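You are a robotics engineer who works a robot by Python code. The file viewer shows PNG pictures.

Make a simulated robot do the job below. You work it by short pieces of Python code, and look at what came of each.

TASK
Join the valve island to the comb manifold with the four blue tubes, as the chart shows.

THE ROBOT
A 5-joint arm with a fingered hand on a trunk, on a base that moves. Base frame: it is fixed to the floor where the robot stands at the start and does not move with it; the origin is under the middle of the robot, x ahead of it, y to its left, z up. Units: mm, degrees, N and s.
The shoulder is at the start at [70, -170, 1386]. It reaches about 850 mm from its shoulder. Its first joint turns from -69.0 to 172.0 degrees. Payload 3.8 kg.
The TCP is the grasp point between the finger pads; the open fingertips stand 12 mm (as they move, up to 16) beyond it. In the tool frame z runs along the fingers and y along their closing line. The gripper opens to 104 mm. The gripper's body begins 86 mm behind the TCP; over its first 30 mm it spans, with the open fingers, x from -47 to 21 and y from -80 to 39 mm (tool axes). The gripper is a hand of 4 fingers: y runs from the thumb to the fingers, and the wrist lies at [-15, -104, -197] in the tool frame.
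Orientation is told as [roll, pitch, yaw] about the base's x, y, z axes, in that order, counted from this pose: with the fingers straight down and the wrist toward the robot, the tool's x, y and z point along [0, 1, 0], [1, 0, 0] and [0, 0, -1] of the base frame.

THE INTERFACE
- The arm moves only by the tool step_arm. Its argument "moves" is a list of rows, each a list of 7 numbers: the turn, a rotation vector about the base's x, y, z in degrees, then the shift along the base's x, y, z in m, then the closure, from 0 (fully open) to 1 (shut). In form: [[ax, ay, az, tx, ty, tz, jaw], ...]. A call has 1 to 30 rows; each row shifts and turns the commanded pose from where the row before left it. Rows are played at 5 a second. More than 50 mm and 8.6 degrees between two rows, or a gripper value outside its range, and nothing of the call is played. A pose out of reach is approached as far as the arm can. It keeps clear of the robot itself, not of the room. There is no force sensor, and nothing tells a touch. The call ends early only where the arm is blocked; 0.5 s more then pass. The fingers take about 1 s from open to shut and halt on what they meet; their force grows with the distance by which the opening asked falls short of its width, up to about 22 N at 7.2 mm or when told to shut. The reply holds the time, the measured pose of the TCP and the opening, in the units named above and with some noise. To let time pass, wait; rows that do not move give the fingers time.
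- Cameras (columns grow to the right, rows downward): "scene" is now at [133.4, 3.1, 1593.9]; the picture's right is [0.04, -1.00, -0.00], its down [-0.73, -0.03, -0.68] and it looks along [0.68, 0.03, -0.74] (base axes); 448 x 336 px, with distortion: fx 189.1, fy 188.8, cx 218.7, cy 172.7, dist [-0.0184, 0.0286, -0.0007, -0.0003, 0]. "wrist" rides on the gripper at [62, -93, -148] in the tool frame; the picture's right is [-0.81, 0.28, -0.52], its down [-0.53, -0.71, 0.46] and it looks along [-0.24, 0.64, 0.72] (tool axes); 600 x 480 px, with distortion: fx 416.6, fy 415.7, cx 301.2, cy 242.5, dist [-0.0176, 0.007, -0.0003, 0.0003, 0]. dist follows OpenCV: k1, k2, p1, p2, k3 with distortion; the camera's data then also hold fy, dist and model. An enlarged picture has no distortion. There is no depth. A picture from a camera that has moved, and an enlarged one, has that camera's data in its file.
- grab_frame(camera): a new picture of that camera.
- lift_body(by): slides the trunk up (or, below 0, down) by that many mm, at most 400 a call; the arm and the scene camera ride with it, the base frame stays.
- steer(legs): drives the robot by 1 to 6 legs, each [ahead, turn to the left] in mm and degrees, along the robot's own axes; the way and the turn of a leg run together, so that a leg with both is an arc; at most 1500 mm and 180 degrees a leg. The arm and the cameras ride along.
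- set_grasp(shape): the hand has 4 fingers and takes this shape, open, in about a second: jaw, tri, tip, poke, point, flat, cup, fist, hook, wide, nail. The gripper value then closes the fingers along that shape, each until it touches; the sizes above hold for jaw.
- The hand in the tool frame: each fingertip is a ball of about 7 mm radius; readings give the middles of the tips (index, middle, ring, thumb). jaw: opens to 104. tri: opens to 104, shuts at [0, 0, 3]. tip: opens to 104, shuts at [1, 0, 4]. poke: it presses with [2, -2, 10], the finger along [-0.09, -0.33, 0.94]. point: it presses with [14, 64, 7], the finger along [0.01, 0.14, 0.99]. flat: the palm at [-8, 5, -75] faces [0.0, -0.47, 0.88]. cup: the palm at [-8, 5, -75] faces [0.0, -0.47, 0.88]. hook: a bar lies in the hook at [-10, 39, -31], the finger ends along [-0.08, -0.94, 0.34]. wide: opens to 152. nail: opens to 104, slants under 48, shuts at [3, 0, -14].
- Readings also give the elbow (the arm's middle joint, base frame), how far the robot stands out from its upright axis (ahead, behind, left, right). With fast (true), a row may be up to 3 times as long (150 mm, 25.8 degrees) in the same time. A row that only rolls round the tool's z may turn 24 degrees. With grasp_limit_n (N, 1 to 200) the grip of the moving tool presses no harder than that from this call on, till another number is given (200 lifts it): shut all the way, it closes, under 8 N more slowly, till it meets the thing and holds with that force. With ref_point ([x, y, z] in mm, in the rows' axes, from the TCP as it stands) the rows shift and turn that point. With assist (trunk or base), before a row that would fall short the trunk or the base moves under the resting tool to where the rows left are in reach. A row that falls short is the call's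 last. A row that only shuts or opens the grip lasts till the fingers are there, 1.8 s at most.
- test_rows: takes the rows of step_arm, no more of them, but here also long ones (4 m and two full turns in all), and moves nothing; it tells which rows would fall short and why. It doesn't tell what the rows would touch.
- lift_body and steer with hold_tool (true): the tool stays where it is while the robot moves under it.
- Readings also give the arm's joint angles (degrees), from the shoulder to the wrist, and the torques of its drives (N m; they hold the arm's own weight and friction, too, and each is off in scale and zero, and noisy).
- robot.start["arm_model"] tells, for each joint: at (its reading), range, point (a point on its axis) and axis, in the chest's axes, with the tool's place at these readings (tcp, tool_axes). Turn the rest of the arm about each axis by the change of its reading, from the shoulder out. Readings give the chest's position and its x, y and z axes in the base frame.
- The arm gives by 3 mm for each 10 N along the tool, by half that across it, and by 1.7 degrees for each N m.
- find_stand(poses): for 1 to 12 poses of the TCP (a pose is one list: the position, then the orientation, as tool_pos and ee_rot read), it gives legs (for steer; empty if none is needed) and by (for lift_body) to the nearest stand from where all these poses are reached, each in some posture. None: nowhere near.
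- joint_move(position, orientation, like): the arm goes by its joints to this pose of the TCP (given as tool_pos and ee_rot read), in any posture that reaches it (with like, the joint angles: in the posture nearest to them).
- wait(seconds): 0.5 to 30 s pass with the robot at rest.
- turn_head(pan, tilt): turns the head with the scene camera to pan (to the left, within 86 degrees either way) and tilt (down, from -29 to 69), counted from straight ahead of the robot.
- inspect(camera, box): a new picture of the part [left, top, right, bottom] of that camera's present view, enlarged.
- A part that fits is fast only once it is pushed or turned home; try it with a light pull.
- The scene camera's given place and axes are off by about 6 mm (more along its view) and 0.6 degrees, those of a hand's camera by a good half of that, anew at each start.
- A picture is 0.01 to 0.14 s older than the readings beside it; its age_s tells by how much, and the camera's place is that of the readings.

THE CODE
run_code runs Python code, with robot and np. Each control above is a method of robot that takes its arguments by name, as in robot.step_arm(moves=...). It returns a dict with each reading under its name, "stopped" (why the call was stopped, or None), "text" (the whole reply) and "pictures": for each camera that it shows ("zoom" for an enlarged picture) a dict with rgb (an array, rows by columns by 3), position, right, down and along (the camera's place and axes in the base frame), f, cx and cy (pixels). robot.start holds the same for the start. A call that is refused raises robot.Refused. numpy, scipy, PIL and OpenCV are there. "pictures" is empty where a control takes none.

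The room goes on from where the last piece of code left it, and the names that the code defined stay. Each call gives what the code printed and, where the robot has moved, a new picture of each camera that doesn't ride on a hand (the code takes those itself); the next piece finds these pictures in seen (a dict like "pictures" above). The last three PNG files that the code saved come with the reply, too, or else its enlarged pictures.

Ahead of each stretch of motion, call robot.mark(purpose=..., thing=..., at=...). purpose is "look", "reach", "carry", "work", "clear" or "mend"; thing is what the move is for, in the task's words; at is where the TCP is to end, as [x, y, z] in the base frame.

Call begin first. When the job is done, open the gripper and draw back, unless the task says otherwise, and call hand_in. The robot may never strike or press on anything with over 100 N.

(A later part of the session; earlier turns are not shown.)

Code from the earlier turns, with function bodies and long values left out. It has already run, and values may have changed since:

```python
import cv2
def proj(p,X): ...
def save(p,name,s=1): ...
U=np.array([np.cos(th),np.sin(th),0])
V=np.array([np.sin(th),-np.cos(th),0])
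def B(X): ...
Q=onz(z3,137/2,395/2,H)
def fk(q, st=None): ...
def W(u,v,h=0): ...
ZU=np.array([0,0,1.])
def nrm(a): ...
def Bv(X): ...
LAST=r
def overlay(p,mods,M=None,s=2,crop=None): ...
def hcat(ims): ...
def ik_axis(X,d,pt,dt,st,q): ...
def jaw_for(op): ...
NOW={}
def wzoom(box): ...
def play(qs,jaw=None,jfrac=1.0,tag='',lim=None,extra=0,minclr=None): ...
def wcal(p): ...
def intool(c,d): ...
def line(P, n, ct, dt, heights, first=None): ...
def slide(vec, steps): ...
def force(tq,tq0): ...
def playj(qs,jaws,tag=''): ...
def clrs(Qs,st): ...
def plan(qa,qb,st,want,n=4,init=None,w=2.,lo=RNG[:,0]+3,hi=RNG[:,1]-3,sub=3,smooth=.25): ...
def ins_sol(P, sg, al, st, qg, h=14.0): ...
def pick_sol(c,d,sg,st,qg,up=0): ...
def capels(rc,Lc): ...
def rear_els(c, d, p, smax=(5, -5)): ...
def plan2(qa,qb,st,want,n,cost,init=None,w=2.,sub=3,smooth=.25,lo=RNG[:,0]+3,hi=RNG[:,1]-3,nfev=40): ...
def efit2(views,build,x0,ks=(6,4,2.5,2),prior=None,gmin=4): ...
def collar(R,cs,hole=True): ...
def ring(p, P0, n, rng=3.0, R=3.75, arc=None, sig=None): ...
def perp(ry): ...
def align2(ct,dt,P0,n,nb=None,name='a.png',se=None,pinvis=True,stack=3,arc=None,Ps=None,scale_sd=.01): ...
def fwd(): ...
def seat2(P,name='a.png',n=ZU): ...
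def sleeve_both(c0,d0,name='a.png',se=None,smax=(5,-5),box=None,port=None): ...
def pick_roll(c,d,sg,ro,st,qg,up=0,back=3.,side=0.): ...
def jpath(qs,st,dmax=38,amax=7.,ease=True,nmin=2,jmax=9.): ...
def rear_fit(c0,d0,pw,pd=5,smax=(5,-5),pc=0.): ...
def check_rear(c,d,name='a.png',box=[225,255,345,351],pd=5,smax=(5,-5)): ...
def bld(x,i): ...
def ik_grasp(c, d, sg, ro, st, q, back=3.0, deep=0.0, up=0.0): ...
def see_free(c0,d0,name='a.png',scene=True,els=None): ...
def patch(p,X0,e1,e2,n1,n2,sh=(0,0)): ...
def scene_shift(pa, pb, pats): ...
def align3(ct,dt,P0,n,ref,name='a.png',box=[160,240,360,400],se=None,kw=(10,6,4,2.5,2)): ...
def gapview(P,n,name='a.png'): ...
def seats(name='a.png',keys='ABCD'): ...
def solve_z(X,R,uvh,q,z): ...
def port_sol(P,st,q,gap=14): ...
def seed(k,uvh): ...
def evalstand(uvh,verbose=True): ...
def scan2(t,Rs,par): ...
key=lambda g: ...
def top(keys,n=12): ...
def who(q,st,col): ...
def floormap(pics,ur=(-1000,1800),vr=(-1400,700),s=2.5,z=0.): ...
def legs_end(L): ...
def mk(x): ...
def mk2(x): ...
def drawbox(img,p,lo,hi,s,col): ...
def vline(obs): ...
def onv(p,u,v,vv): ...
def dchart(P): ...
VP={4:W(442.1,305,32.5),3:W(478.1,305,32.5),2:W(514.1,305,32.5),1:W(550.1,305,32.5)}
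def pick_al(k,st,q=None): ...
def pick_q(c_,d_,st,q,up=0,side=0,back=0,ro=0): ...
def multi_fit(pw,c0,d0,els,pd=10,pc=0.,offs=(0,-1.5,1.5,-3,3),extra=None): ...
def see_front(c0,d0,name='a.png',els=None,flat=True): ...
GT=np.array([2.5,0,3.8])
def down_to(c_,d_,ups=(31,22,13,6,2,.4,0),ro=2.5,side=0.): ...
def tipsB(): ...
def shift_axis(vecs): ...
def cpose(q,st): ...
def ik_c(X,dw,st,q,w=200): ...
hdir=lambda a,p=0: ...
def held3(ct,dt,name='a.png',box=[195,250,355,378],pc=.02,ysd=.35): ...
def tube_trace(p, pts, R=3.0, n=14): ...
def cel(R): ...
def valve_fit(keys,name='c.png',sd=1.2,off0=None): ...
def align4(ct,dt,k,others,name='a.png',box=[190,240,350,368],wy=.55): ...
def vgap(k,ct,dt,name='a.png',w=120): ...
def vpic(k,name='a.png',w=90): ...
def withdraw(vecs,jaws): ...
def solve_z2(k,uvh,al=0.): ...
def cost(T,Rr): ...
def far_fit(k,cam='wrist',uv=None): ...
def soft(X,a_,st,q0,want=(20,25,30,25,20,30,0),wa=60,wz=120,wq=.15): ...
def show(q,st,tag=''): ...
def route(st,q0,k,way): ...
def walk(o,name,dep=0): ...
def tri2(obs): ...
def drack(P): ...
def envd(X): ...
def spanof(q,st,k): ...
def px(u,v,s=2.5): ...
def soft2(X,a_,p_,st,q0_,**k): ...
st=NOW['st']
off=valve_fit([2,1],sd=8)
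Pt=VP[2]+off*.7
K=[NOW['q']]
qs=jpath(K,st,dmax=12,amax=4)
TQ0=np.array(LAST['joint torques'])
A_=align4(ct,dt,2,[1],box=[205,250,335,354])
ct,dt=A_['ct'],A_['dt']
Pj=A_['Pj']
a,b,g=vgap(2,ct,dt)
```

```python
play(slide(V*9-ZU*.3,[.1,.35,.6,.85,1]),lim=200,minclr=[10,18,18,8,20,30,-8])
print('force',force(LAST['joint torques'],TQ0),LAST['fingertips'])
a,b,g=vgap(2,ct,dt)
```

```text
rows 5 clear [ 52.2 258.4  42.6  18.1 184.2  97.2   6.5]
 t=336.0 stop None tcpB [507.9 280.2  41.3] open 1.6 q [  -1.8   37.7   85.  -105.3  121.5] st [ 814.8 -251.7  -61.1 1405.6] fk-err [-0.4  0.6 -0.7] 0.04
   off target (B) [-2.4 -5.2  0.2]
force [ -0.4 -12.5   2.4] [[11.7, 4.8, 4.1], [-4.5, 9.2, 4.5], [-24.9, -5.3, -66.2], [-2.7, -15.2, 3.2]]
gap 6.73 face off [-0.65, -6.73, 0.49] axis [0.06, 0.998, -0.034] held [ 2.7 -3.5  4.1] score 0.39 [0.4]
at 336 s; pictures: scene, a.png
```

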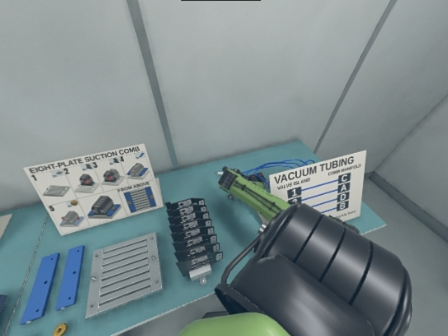

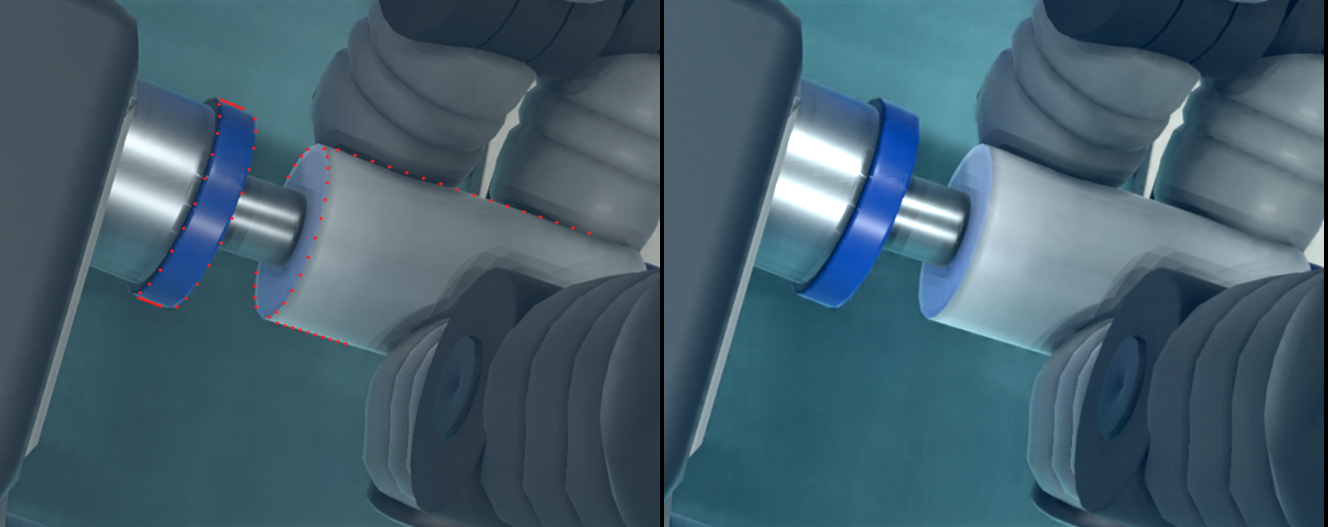

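```python
play(slide(U*2.6+V*1.0-ZU*.7,[.35,.7,1]),lim=200,minclr=[10,18,18,8,20,30,-8])
print('force',force(LAST['joint torques'],TQ0),LAST['fingertips'])
a,b,g=vgap(2,a,b)
```

```text
rows 3 clear [ 51.7 260.6  43.5  21.1 183.7  97.7   6.4]
 t=337.0 stop None tcpB [510.3 282.3  41.3] open 1.3 q [  -1.5   37.5   84.9 -105.4  121.5] st [ 814.1 -251.5  -61.1 1405.6] fk-err [-1.5  1.2 -0.9] 0.09
   off target (B) [-1.2  0.6  0.8]
force [ -4.6 -10.3   2.8] [[11.8, 6.3, 3.9], [-6.0, 8.8, 3.7], [-24.9, -5.3, -66.2], [-1.5, -13.5, 3.1]]
gap 5.37 face off [-0.28, -5.37, 0.06] axis [0.014, 1.0, -0.019] held [ 2.9 -2.6  4.6] score 0.36 [0.39]
at 337 s; pictures: scene, a.png
```

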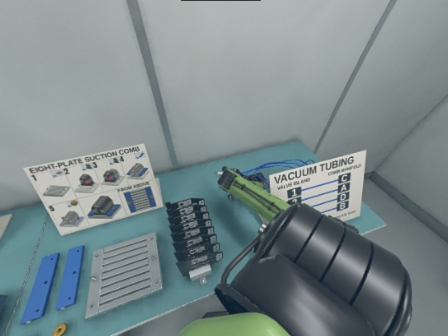

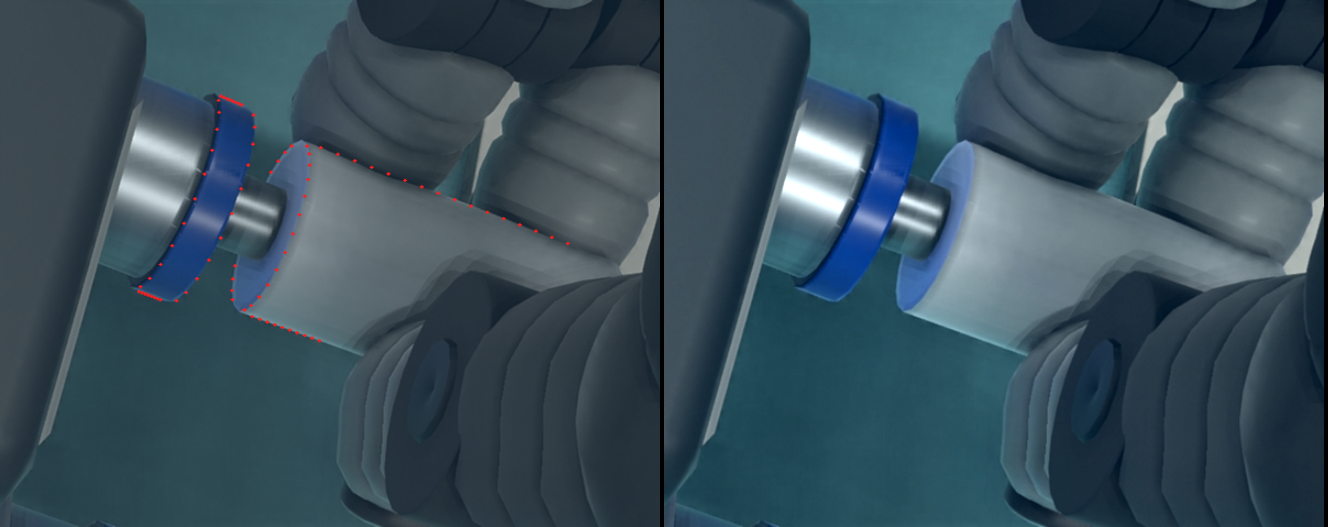

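```python
save(NOW['w']['rgb'],'b.png',1.5)
g=wzoom([200,150,400,310]); save(np.clip((g['rgb'].astype(float)-20)*1.7,0,255).astype(np.uint8),'a.png',1.6)
s=robot.inspect(camera='scene',box=[215,160,295,220]); save(s['pictures']['zoom']['rgb'],'c.png',2.5)
print(who(NOW['q'],NOW['st'],3),who(NOW['q'],NOW['st'],2),who(NOW['q'],NOW['st'],6))
print(np.round(tipsB(),1).tolist(), B(NOW['t']+NOW['R']@np.array(LAST['fingertips'][2])))
print(TQ0,LAST['joint torques'])
```

```text
[(9, 21, [548.0, 286.0, 99.0]), (11, 27, [550.0, 284.0, 82.0]), (12, 27, [535.0, 284.0, 56.0])] [(23, 43, [582.0, 142.0, 251.0]), (22, 44, [600.0, 185.0, 242.0]), (24, 60, [565.0, 99.0, 259.0])] [(19, 7, [486.0, 266.0, 51.0]), (18, 7, [484.0, 283.0, 52.0]), (16, 28, [480.0, 264.0, 76.0])]
[[501.2, 292.2, 38.4], [501.1, 274.2, 37.8], [522.5, 281.8, 36.5]] [524.9 254.2 104.7]
[ 4.8 11.5  0.7  3.   0.2 -0.3  0.1] [9.83, 11.05, 0.77, 5.4, 0.24, 2.26, 0.32]
at 337 s; pictures: b.png, a.png, c.png
```

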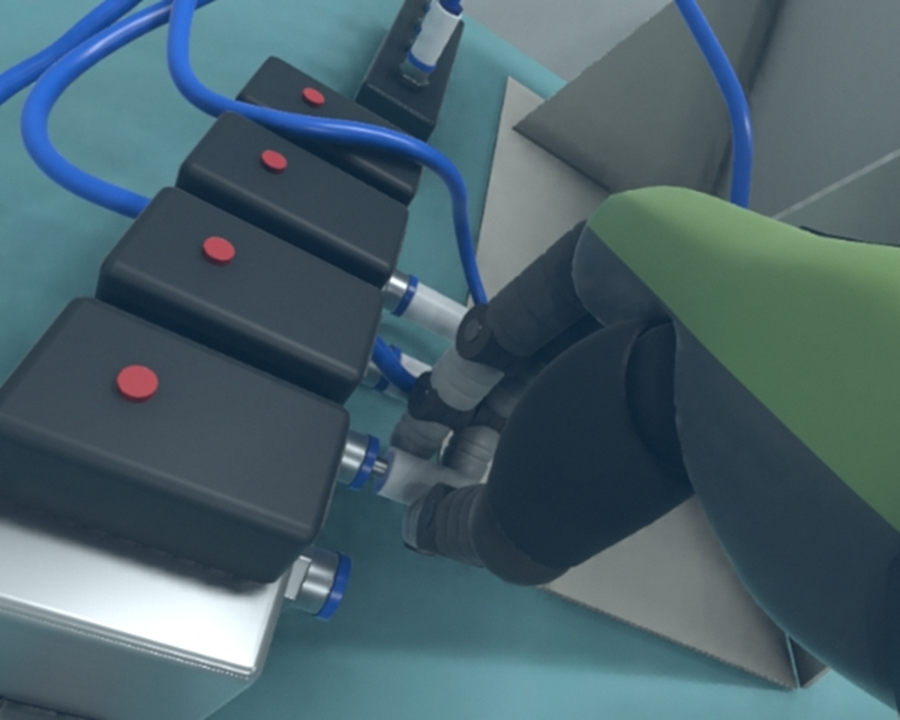

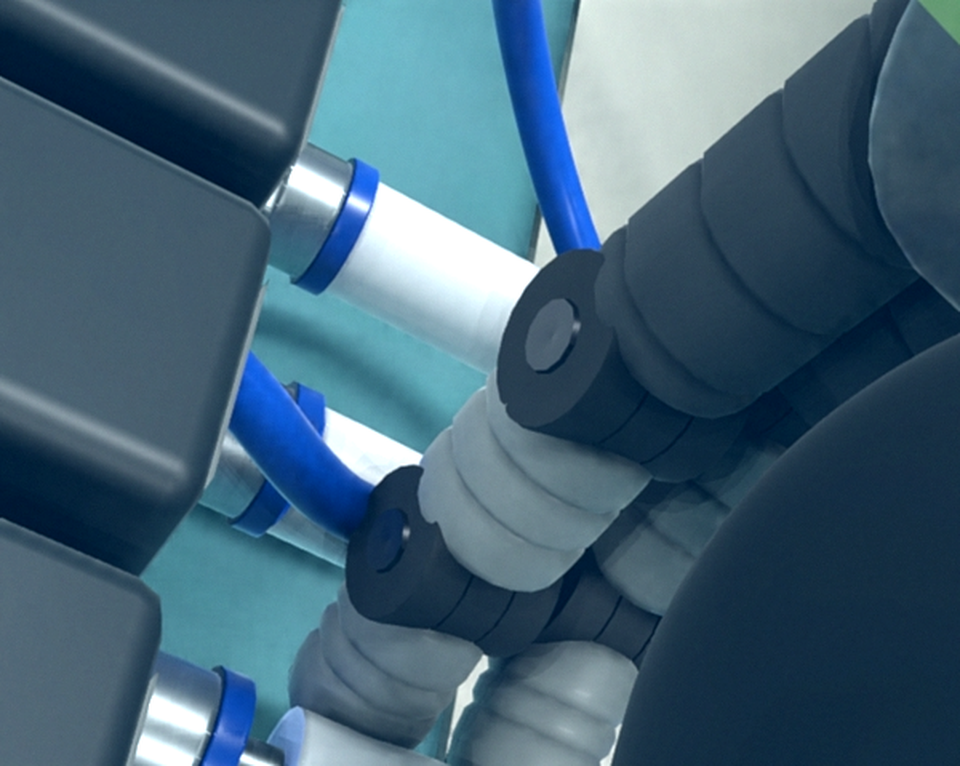

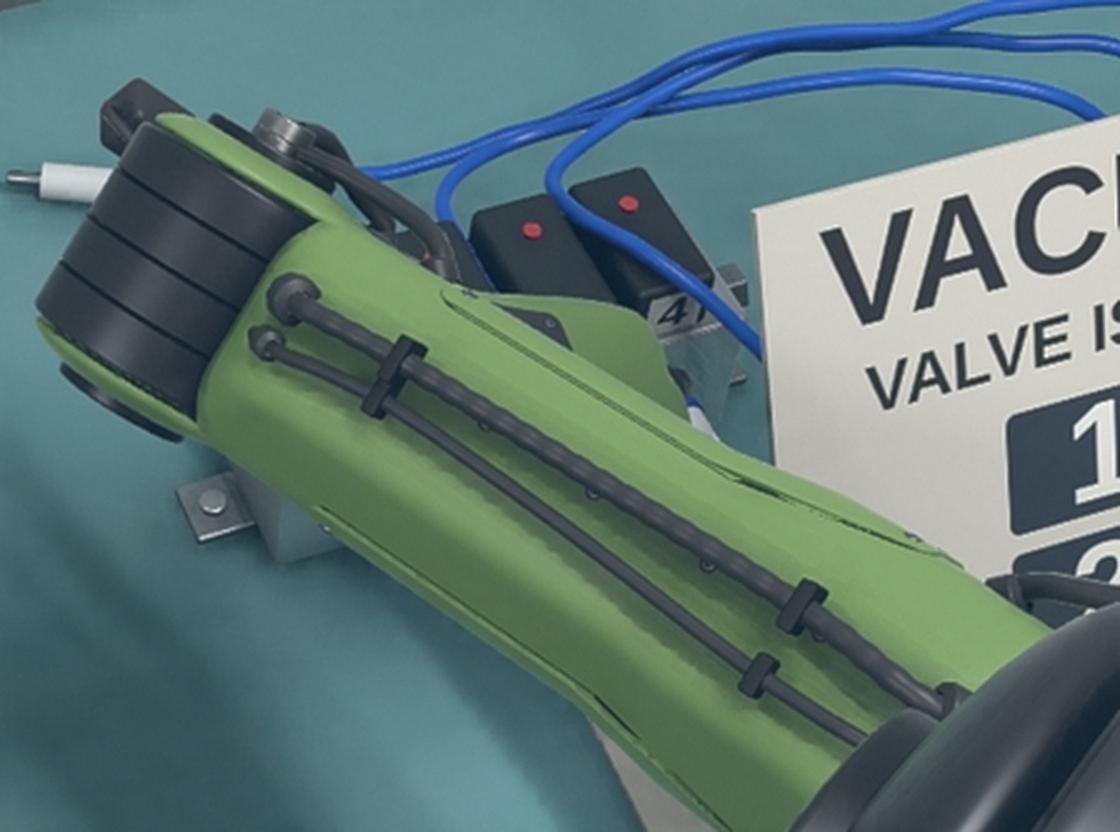

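```python
play(slide(V*6.0+U*.3-ZU*.4,[.2,.45,.7,.9,1]),lim=200,minclr=[10,18,18,8,20,30,-8])
print('force',force(LAST['joint torques'],TQ0),LAST['fingertips'])
vpic(2)
```

```text
rows 5 clear [ 51.9 254.   41.4  15.  183.2  98.8   5.6]
 t=338.2 stop None tcpB [510.4 287.4  40.6] open 1.5 q [  -0.4   37.4   83.5 -105.   120.8] st [ 814.3 -251.8  -61.  1405.6] fk-err [-1.6  1.7 -0.8] 0.27
   off target (B) [ 0.2 -0.8 -0.2]
force [ -4.7 -11.7   2.7] [[11.8, 6.3, 3.9], [-6.0, 8.8, 3.7], [-24.9, -5.3, -66.2], [-1.5, -13.5, 3.1]]
at 338 s; pictures: scene, a.png
```

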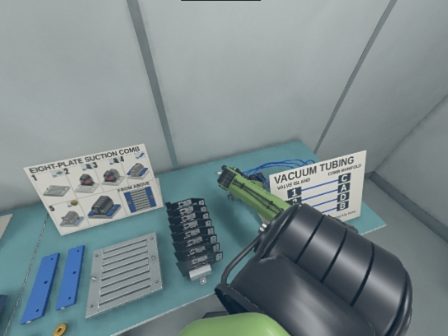

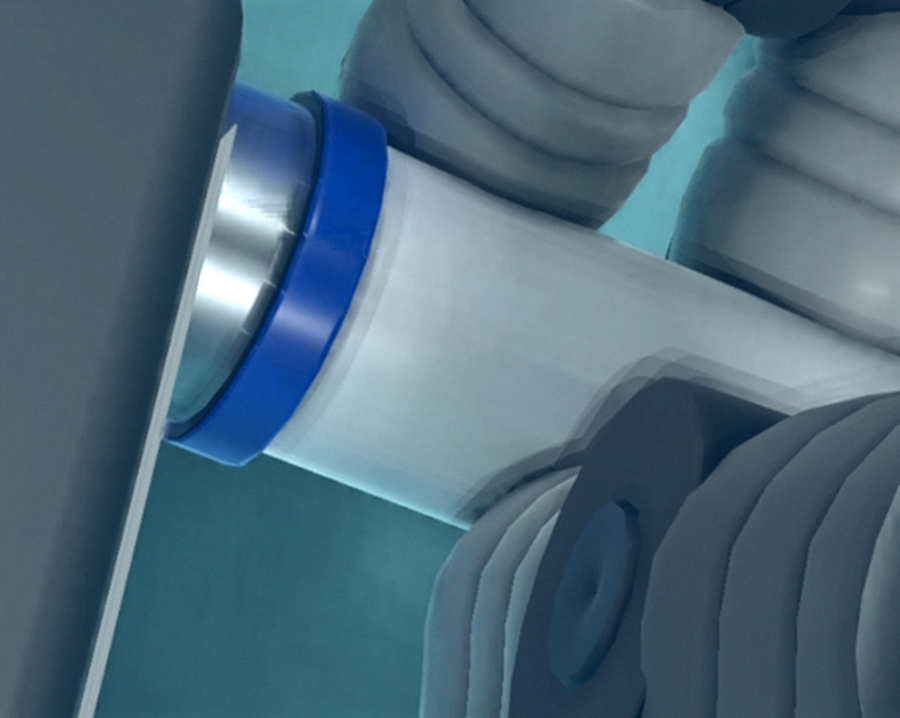

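```python
play(slide(V*2.2-U*.3,[.5,1]),lim=200,minclr=[10,18,18,8,20,30,-8])
print('force',force(LAST['joint torques'],TQ0),LAST['fingertips'])
vpic(2)
```

```text
rows 2 clear [ 51.6 251.9  41.   13.3 182.9  99.3   5.2]
 t=338.7 stop None tcpB [510.  287.8  40.3] open 1.5 q [  -0.2   37.3   83.1 -104.8  120.6] st [ 814.7 -251.7  -61.  1405.2] fk-err [-0.7  1.9 -2.1] 0.18
   off target (B) [-0.1 -1.7 -0.5]
force [ -3.7 -14.7   4.3] [[11.8, 6.3, 3.9], [-6.0, 8.8, 3.7], [-24.9, -5.3, -66.2], [-1.5, -13.5, 3.1]]
at 339 s; pictures: scene, a.png
```

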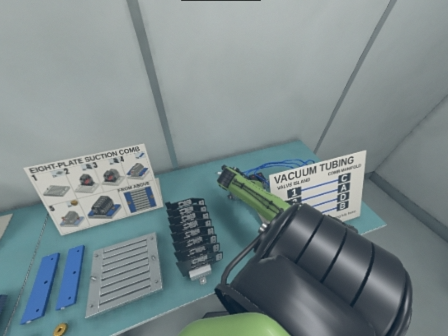

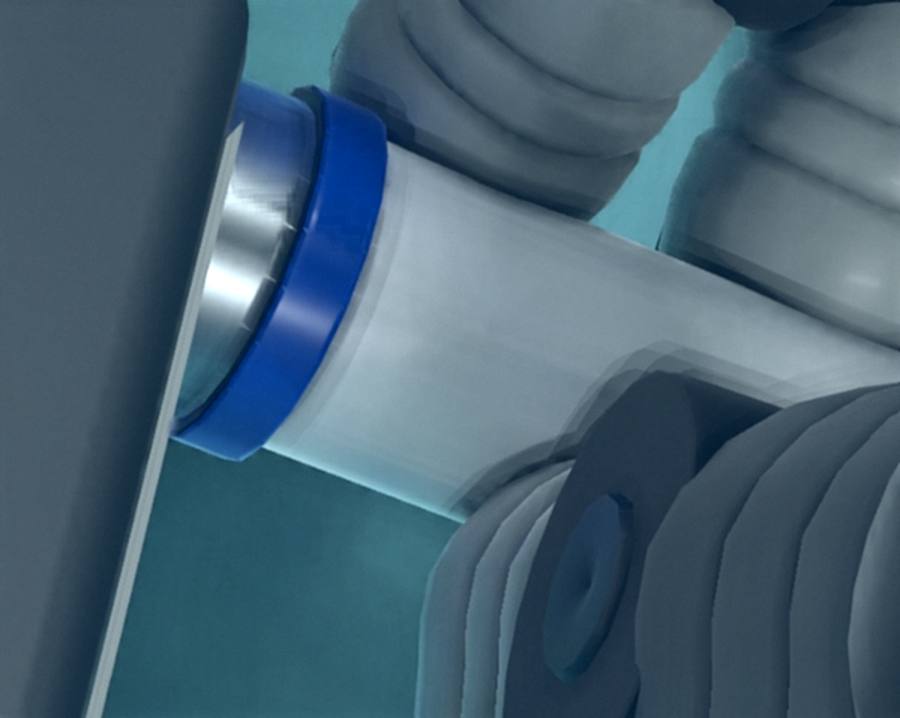

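```python
g=wzoom([225,270,345,366]); im=np.clip((g['rgb'].astype(float)-20)*1.7,0,255).astype(np.uint8)
pw=wcal(g); pw['ks']=1.6
ry=nrm(VP[2]-pw['position']); Aw=perp(ry)
y_,M2,e2=efit2([pw],lambda x,i:([('rim',8,-3,-70,70,11),('rim',8,0,-70,70,11),('side',8,-2.4,-.6,8)],VP[2]+x@Aw,-V),[0,0],ks=(10,6,3,2)); P=VP[2]+y_@Aw
pw['rgb']=im
save(overlay(pw,[([('rim',7,28,-90,90,19),('side',7,1,27,14)],P,-V),(cel(8),P,-V)],None,2),'a.png')
```

```text
at 339 s; pictures: a.png
```

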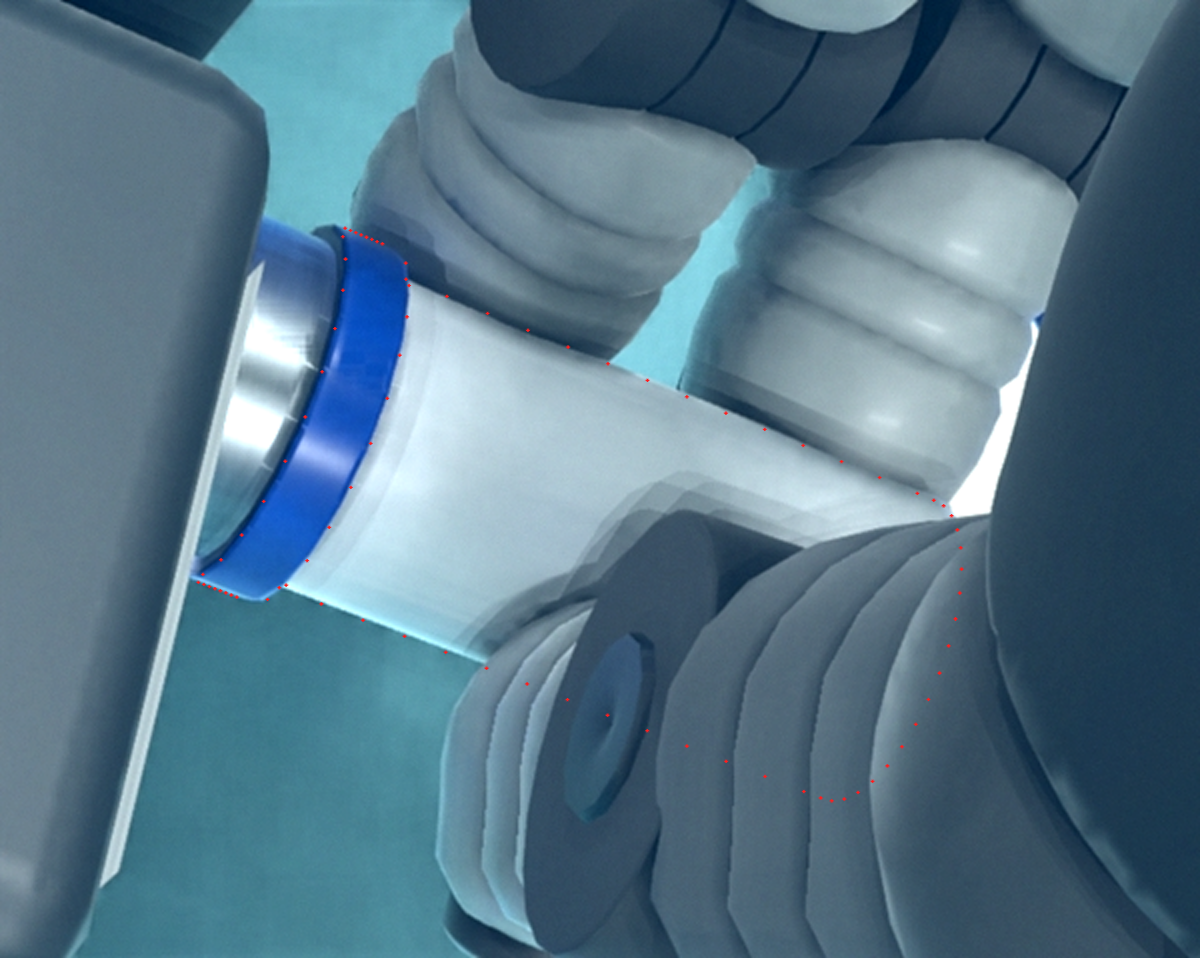

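```python
play(slide(-V*11.5-U*2.0+ZU*.8,[.2,.45,.7,.9,1]),lim=200,minclr=[10,18,18,8,20,30,-8])
print('force',force(LAST['joint torques'],TQ0),LAST['fingertips'])
def seatpic(k,name='a.png',box=[225,270,345,366]):
    g=wzoom(box); im=np.clip((g['rgb'].astype(float)-20)*1.7,0,255).astype(np.uint8); pw=wcal(g); pw['ks']=1.6
    Aw=perp(nrm(VP[k]-pw['position']))
    y_,M2,e2=efit2([pw],lambda x,i:([('rim',8,-3,-70,70,11),('rim',8,0,-70,70,11),('side',8,-2.4,-.6,8)],VP[k]+x@Aw,-V),[0,0],ks=(14,10,6,3,2)); P=VP[k]+y_@Aw
    pw['rgb']=im; save(overlay(pw,[([('rim',7,28,-90,90,19),('side',7,1,27,14)],P,-V),(cel(8),P,-V)],None,2),name)
seatpic(2)
```

```text
rows 5 clear [ 51.2 255.4  41.9  16.6 183.2  97.5   4.8]
 t=339.9 stop None tcpB [509.6 286.2  40.7] open 1.1 q [  -1.8   37.6   85.3 -104.9  121.8] st [ 813.8 -247.4  -61.  1404.8] fk-err [ 0.5  0.2 -0.9] 0.09
   off target (B) [2.1 9.9 0.2]
force [-1.8 -0.1  0.1] [[12.0, 6.5, 4.5], [-5.5, 9.2, 3.7], [-24.9, -5.3, -66.2], [-0.4, -13.1, 2.9]]
at 340 s; pictures: scene, a.png
```

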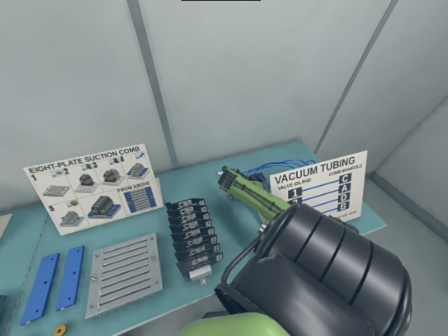

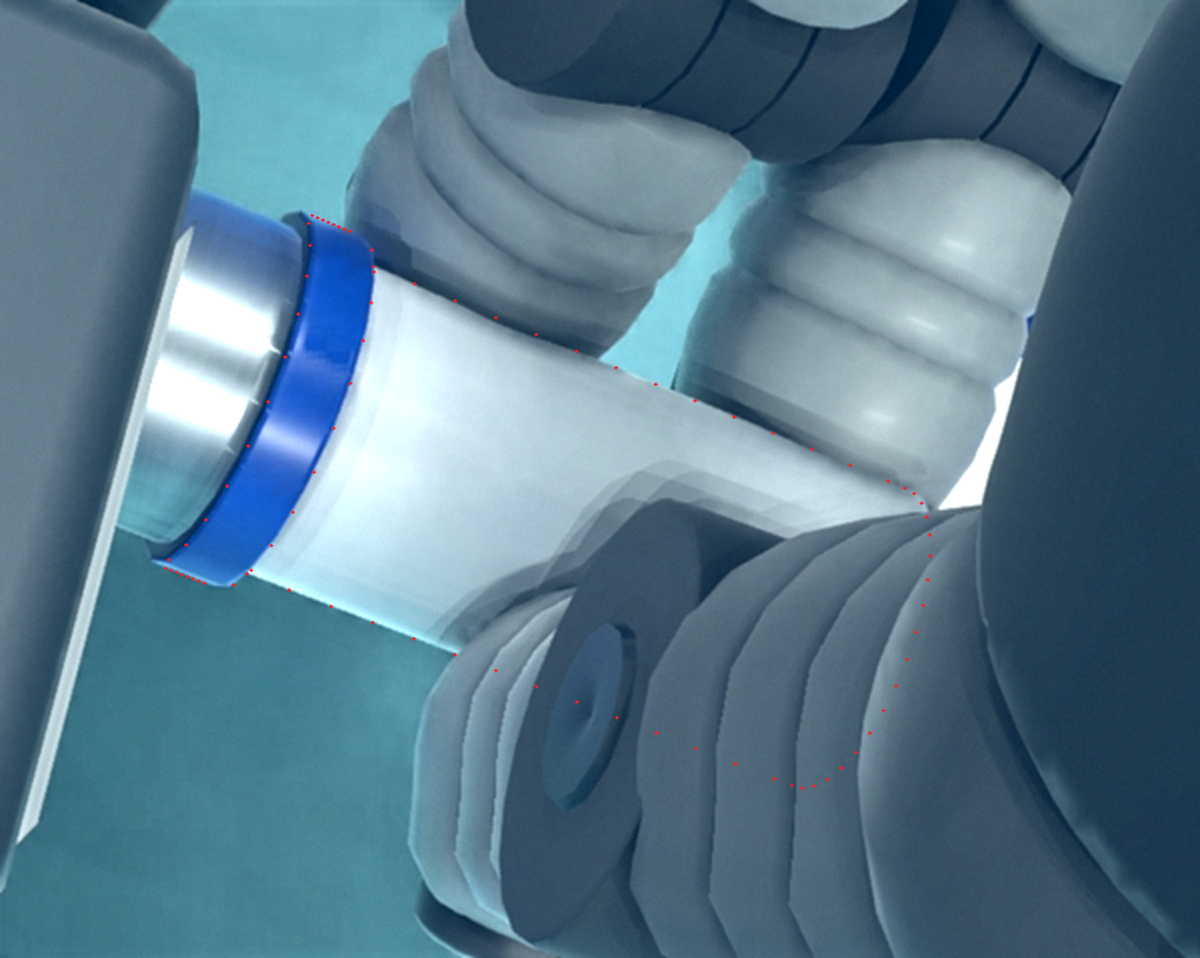

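```python
play(slide(-V*5.0-U*.6,[.35,.75,1]),lim=200,minclr=[10,18,18,8,20,30,-8])
print('force',force(LAST['joint torques'],TQ0),LAST['fingertips'])
seatpic(2)
```

```text
rows 3 clear [ 51.8 259.4  41.8  18.8 184.1  97.3   6.2]
 t=340.8 stop None tcpB [510.2 283.8  40.6] open 0.9 q [  -2.6   37.8   86.5 -105.1  122.3] st [ 815.7 -246.2  -61.  1405.9] fk-err [ 2.2 -0.4  2.1] 0.16
   off target (B) [1.2 3.5 0.7]
force [-2.1  7.7 -1.1] [[13.1, 7.0, 4.2], [-5.5, 9.2, 3.7], [-24.9, -5.3, -66.2], [0.7, -13.9, 3.8]]
at 341 s; pictures: scene, a.png
```

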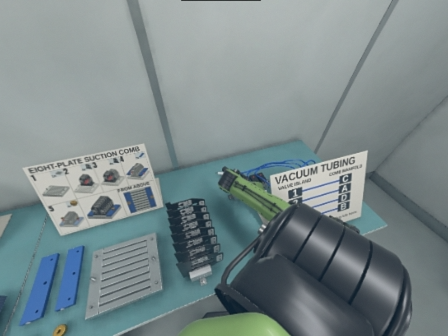

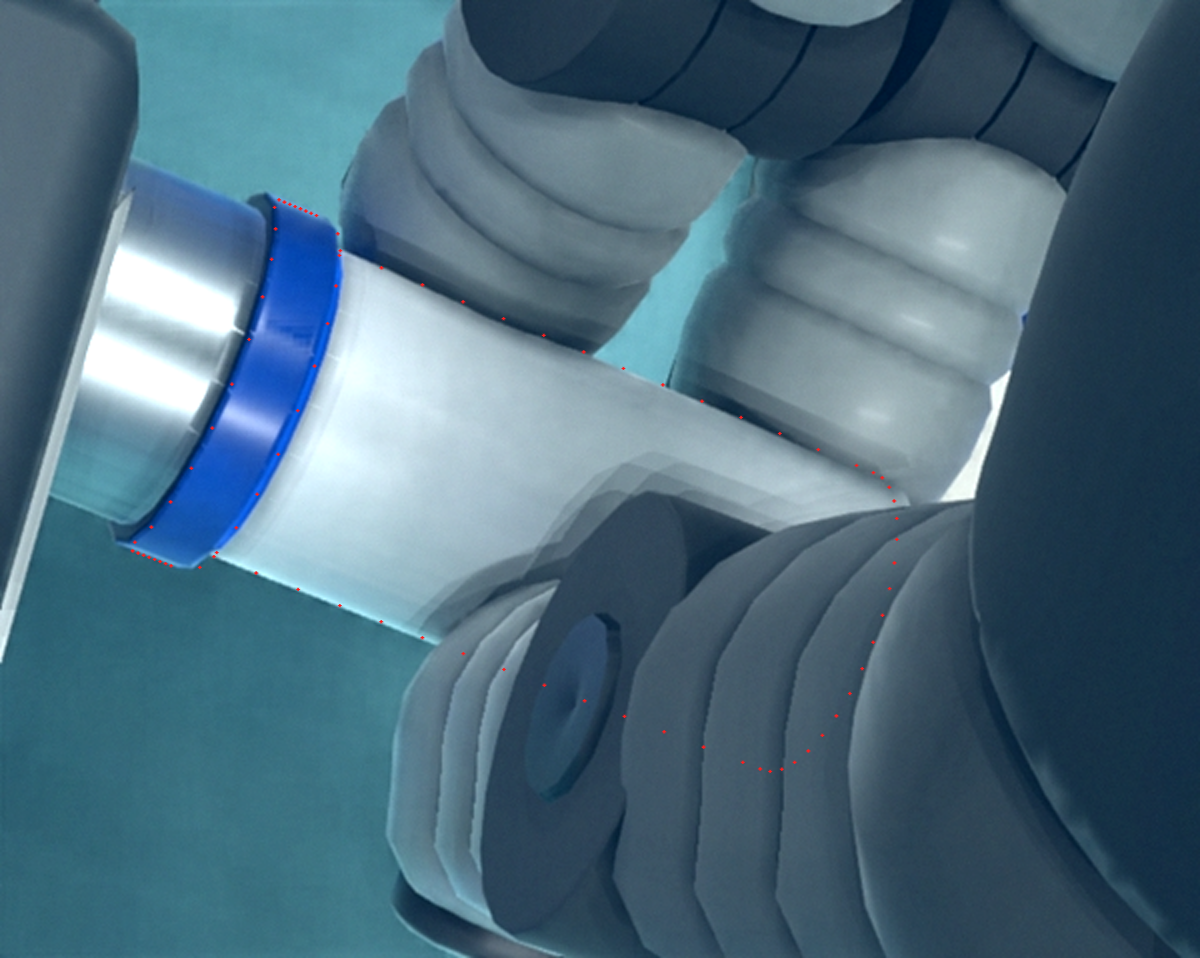

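```python
robot.mark(purpose='clear',thing="tube coupling in valve port 2",at=W(524,288,125).tolist())
st=NOW['st']; q=NOW['q']; tf,Rf,_=fk(q,st); ex=np.array([1.,0,0]); qs=[]
for vec in [V*3+U*.3,V*6+U*.6,V*6+U*1.0,V*5+U*1.5+ZU*3,V*4+U*3+ZU*11,V*3+U*6+ZU*26]:
    q,e=ik_axis(tf+Rf@GT+vec,Rf[:,0],GT,ex,st,q); qs.append(q)
K=[q]
for X,a_,p_ in [((522,287,95),89,3),((528,292,128),85,7)]:
    K.append(soft2(W(*X),a_,p_,st,K[-1])); show(K[-1],st)
q2=list(jpath(K,st,dmax=24,amax=5,ease=False)); q2=q2[:-1]+[q2[-2]*.2+q2[-1]*.8,q2[-1]]
qs+=q2
J17=jaw_for(18)
jaws=[1,1,jaw_for(13),J17,J17,J17]+[J17]+[jaw_for(25)]*(len(q2)-1)
playj(qs,jaws)
save(NOW['w']['rgb'],'b.png',1.5)
u_,v_=proj(wcal(NOW['w']),(VP[3]+VP[2])/2-V*14); g=wzoom([int(u_-80),int(v_-64),int(u_+80),int(v_+64)]); save(g['rgb'],'a.png',1.7)
```

```text
q [  -7.   42.  100. -112.  125.] X [522. 288.  94.] head 87 pitch 5 clr [109. 278.  51.  35. 211. 130.  51.] z [-0.1  0.1 -1. ] span 366
 q [ -10.   46.  109. -112.  127.] X [527. 293. 126.] head 82 pitch 10 clr [141. 295.  37.  55. 230. 147.  70.] z [-0.1  0.2 -1. ] span 373
rows 10 clear [ 52.1 254.6  37.1  13.7 184.8  97.8   6.6]
 t=343.6 stop None tcpB [524.9 284.7 129.8] open 25.1 q [ -10.3   45.5  108.8 -112.5  126.4] st [ 814.7 -248.9  -61.  1404.7] fk-err [ 0.   1.  -0.5] 0.06
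   off target (B) [-0.9 -4.6 -0.3]
at 344 s; pictures: scene, b.png, a.png
```

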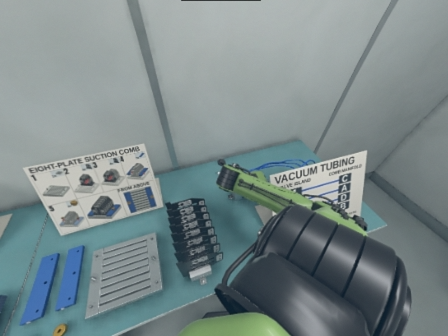

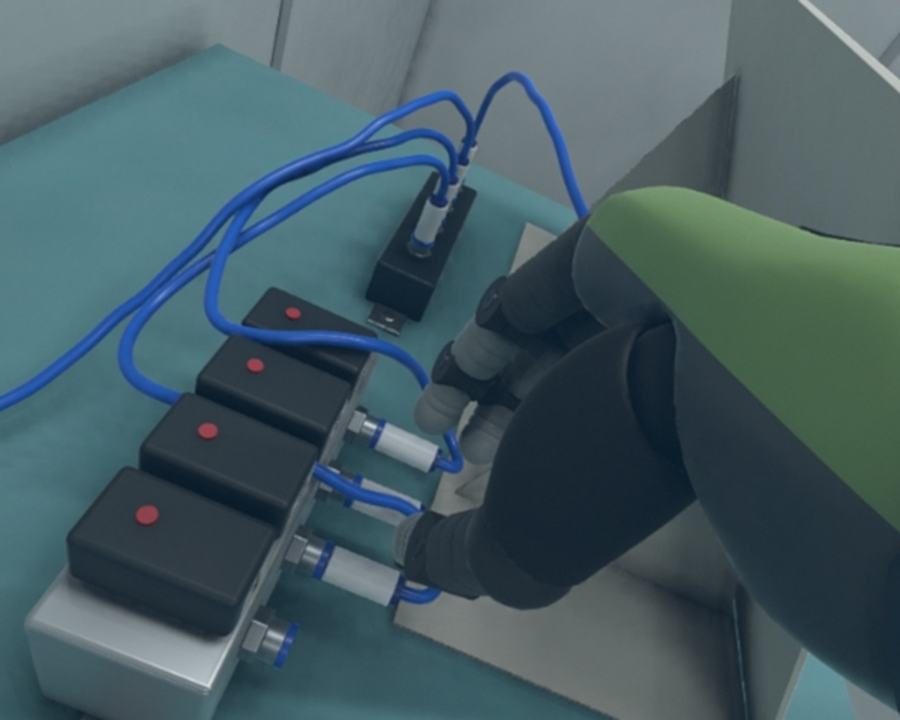

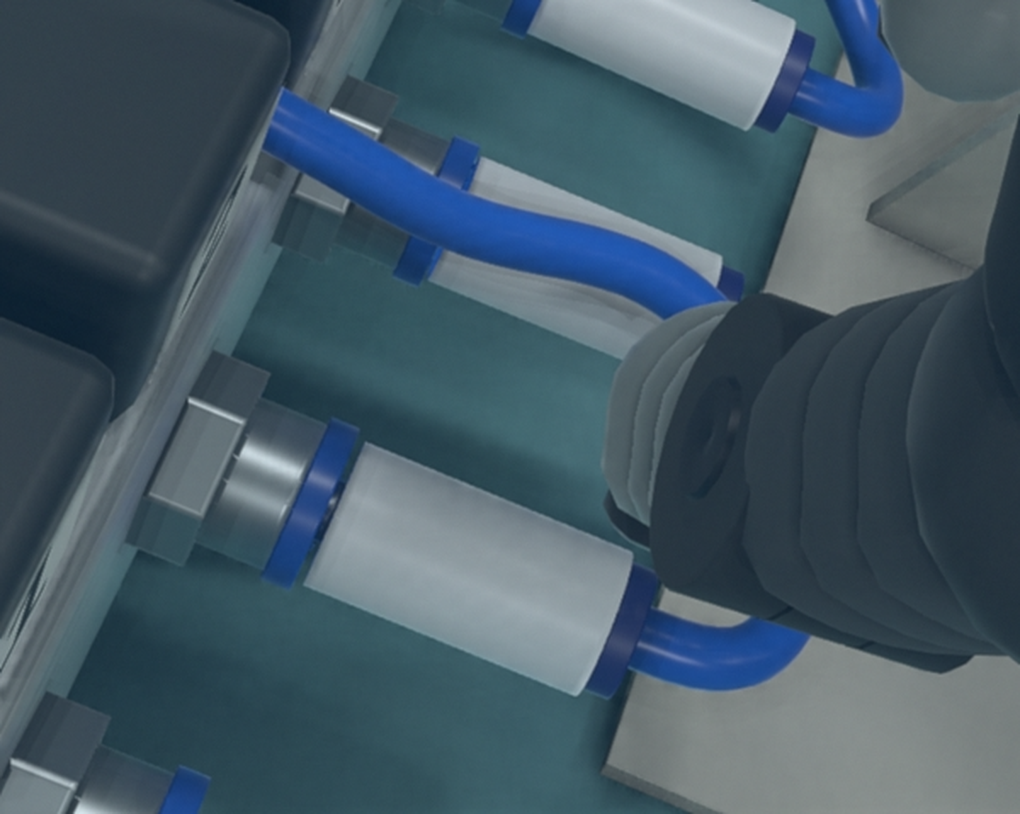

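```python
def gapfit(P0,n,name=None,w=74,rear=True):
    # P0 collar face centre, n outward axis
    u,v=proj(wcal(NOW['w']),P0+n*13); ww=110; x0=int(np.clip(u-ww/2,0,600-ww)); y0=int(np.clip(v-ww*.4,0,480-ww*.8))
    zs=[wzoom([x0,y0,x0+ww,int(y0+ww*.8)]) for _ in range(3)]; pw=wcal(zs[0]); pw['rgb']=np.mean([z['rgb'] for z in zs],0).astype(np.uint8); pw['ks']=1.4
    Aw=perp(nrm(P0-pw['position']))
    y_,M2,e2=efit2([pw],lambda x,i:([('rim',8,-3,-70,70,11),('rim',8,0,-70,70,11),('side',8,-2.4,-.6,8)],P0+x@Aw,n),[0,0],ks=(20,14,10,6,3,2)); P=P0+y_@Aw
    els=[('rim',7,28,-70,70,13),('side',7,4,26,12)]
    x,M,e=efit2([pw],lambda x,i:(els,P+n*x[0]+Aw[0]*0,nrm(n+x[1]*np.cross(n,nrm(P-pw['position'])))),[0.5,0],ks=(14,9,6,3,2))
    pw['rgb']=np.clip((pw['rgb'].astype(float)-20)*1.7,0,255).astype(np.uint8)
    print('gap by rear end %.2f cant %.3f'%tuple(x),e2,e,'view',Bv(Q+nrm(P-pw['position'])).round(2))
    return overlay(pw,[([('rim',7,28,-90,90,19),('side',7,1,27,14)],P,n),(cel(8),P,n)],None,1)
ims=[gapfit(VP[k],-V) for k in (2,3,4)]
save(hcat(ims),'a.png')
ims=[]
for k in (2,3,4):
    u,v=proj(wcal(NOW['w']),VP[k]); g=wzoom([int(u-25),int(v-20),int(u+25),int(v+20)]); ims.append(np.clip((cv2.resize(g['rgb'],(600,480)).astype(float)-20)*1.7,0,255).astype(np.uint8))
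save(hcat(ims),'b.png')
```

```text
gap by rear end 1.02 cant -0.006 [0.4] [0.26] view [-0.5 -0.  -0.9]
gap by rear end 1.53 cant -0.004 [0.41] [0.45] view [-0.6 -0.  -0.8]
gap by rear end 0.09 cant -0.043 [0.2] [0.8] view [-0.7 -0.  -0.8]
at 344 s; pictures: a.png, b.png
```

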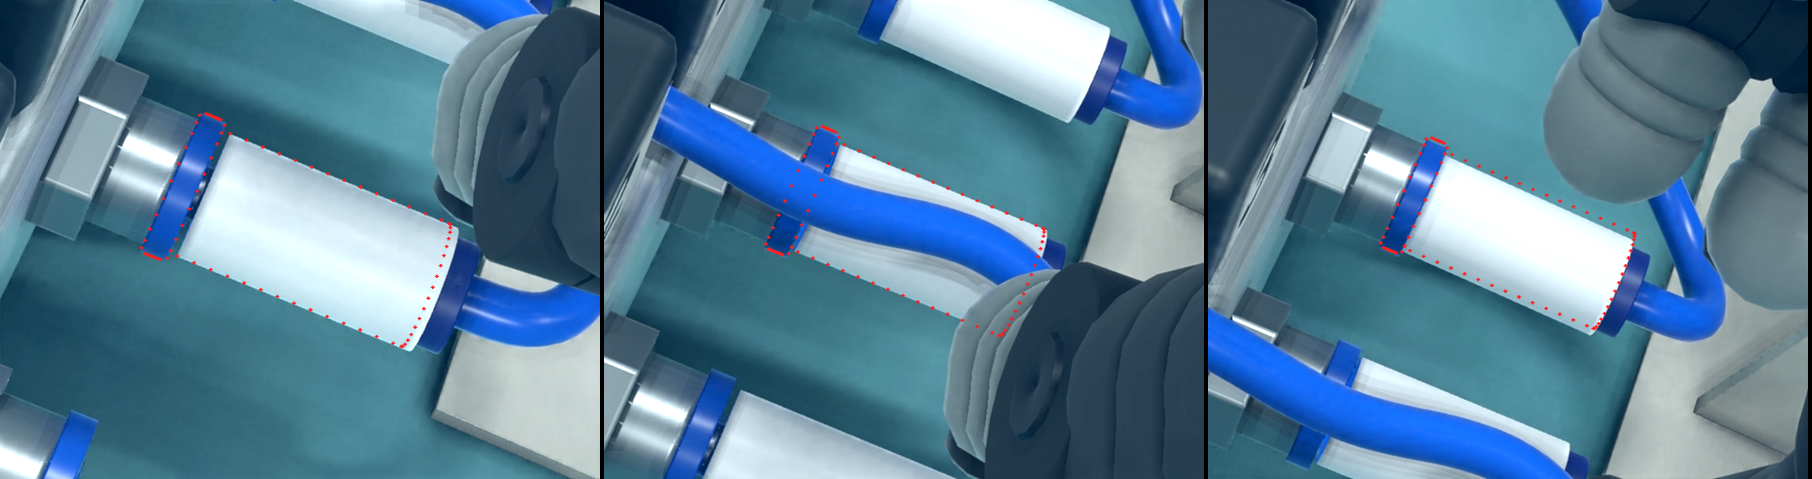

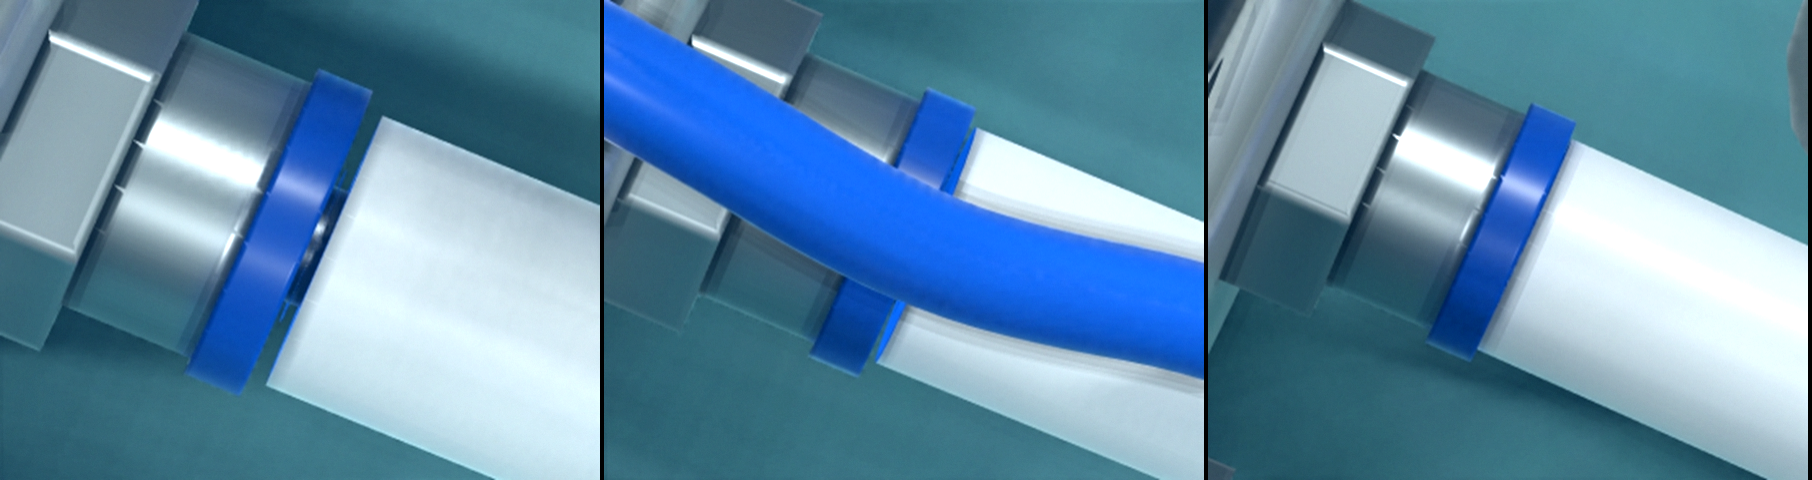

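```python
off=valve_fit([2,4,1],sd=4)
st=NOW['st']
ct,dt=np.array([2.0,-.6,2.6]),nrm(np.array([1,0,.03]))
Pt=VP[2]+off*.7-V*15.1
robot.mark(purpose='mend',thing="tube coupling in valve port 2, not fully home",at=(Pt+ZU*3).tolist())
K=[NOW['q']]
K.append(soft2(Pt+ZU*62+U*9,88,4,st,K[-1]))
for X in (Pt+ZU*36+U*4,Pt+ZU*22+U*1.5):
    q,e=ik_c(X,V,st,K[-1]); K.append(q); print(e)
for q in K: show(q,st)
qs=jpath(K,st,dmax=22,amax=5)
play(qs,jaw=jaw_for(20),minclr=[10,18,22,15,20,30,-8])
print(LAST['fingertips'])
save(NOW['w']['rgb'],'b.png',1.5)
off=valve_fit([2,1],sd=4)
```

```text
valve off [-0.27, 0.05, 0.46] R 7.99 slopes [0.0041, 0.0048] [0.32, 0.45, 0.34]
4.940053859494808e-06
4.940054006398201e-06
 q [ -10.   46.  109. -113.  126.] X [526. 287. 128.] head 89 pitch 12 clr [141. 299.  34.  57. 230. 147.  71.] z [-0.1  0.2 -1. ] span 373
 q [  -6.   43.  100. -111.  117.] X [521. 289.  98.] head 88 pitch 4 clr [112. 278.  52.  31. 213. 134.  49.] z [-0.1  0.1 -1. ] span 365
 q [  -3.   40.   93. -109.  115.] X [516. 289.  72.] head 90 pitch 0 clr [ 87. 264.  49.  22. 199. 119.  39.] z [-0.1  0.  -1. ] span 360
 q [  -3.   40.   90. -106.  115.] X [514. 289.  58.] head 90 pitch 0 clr [ 73. 264.  45.  20. 193. 111.  25.] z [-0.1  0.  -1. ] span 358
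rows 6 clear [ 72.6 263.6  37.4  20.5 192.6 110.8  24.9]
 t=345.1 stop None tcpB [513.9 287.   61.5] open 18.4 q [  -3.4   39.6   90.4 -106.2  114.9] st [ 814.5 -248.9  -61.  1404.7] fk-err [-1.5 -0.4 -1.1] 0.06
   off target (B) [-0.3 -0.3  0.3]
[[9.0, 17.0, 4.3], [-9.3, 17.3, 4.3], [-24.3, -6.7, -55.1], [0.1, -17.8, 2.3]]
valve off [-0.11, 0.03, -0.2] R 7.97 slopes [0.0049, -0.0003] [0.57, 0.4]
at 345 s; pictures: scene, b.png, c.png
```

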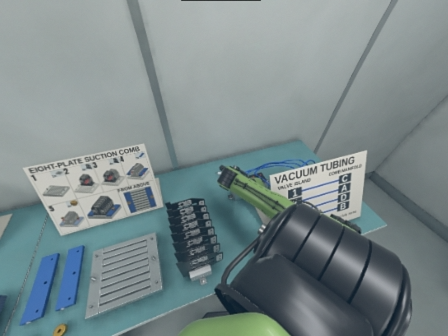

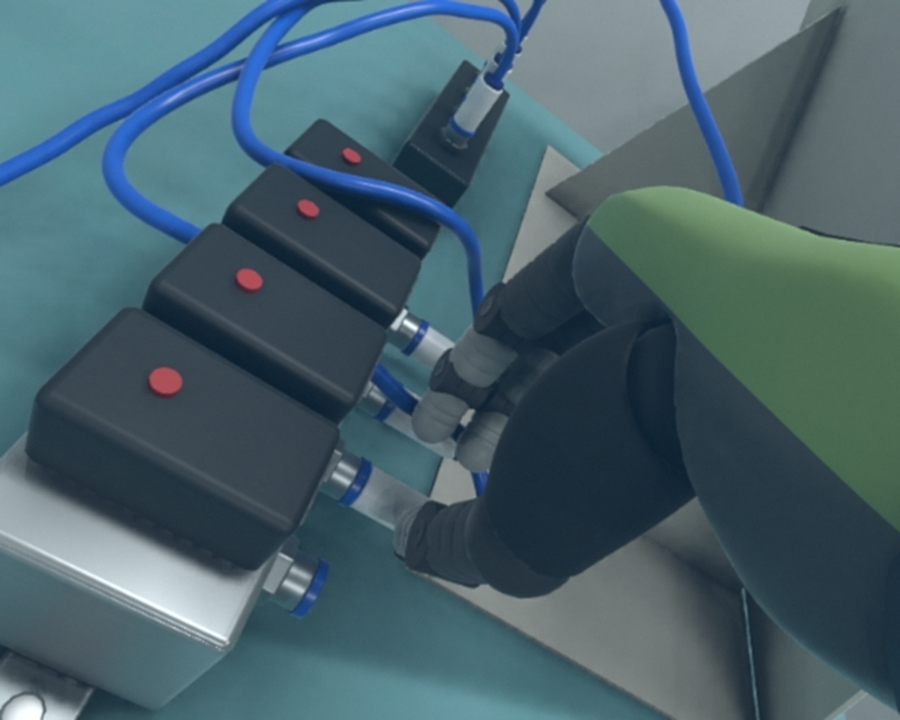

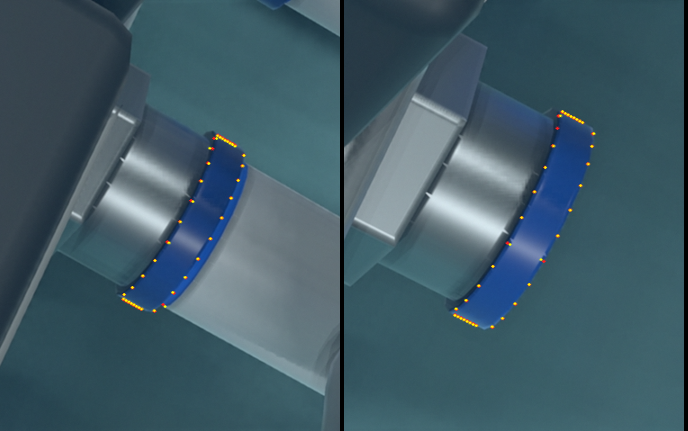

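```python
ct=np.array([2.6,-.6,2.6]); Pt=VP[2]+off-V*15.1; st=NOW['st']; TQa=np.array(LAST['joint torques'])
q=NOW['q']; qs=[]
for h_,du in ((17,1.4),(10,1.0),(4,.5),(1,.1),(0,0)):
    q,e=ik_c(Pt+ZU*h_+U*du,V,st,q); qs.append(q)
play(qs,minclr=[10,18,22,10,20,30,-8])
print('force',force(LAST['joint torques'],TQa),LAST['fingertips'],intool(Pt,V))
seatpic(2); save(NOW['w']['rgb'],'b.png',1.5)
```

```text
rows 5 clear [ 49.4 264.3  41.6  18.2 184.   99.3   3.5]
 t=346.6 stop None tcpB [513.8 285.2  39.5] open 19.7 q [  -3.7   38.3   87.2 -101.7  115.7] st [ 816.  -249.   -61.  1405.2] fk-err [ 0.5 -0.8 -0.7] 0.25
   off target (B) [ 1.4 -1.1  1.2]
force [-0.   0.6  2.2] [[9.0, 17.0, 4.3], [-9.1, 15.7, 3.9], [-24.3, -6.7, -55.1], [0.1, -17.8, 2.3]] (array([3.7, 0.7, 4. ]), array([1., 0., 0.]))
at 347 s; pictures: scene, a.png, b.png
```

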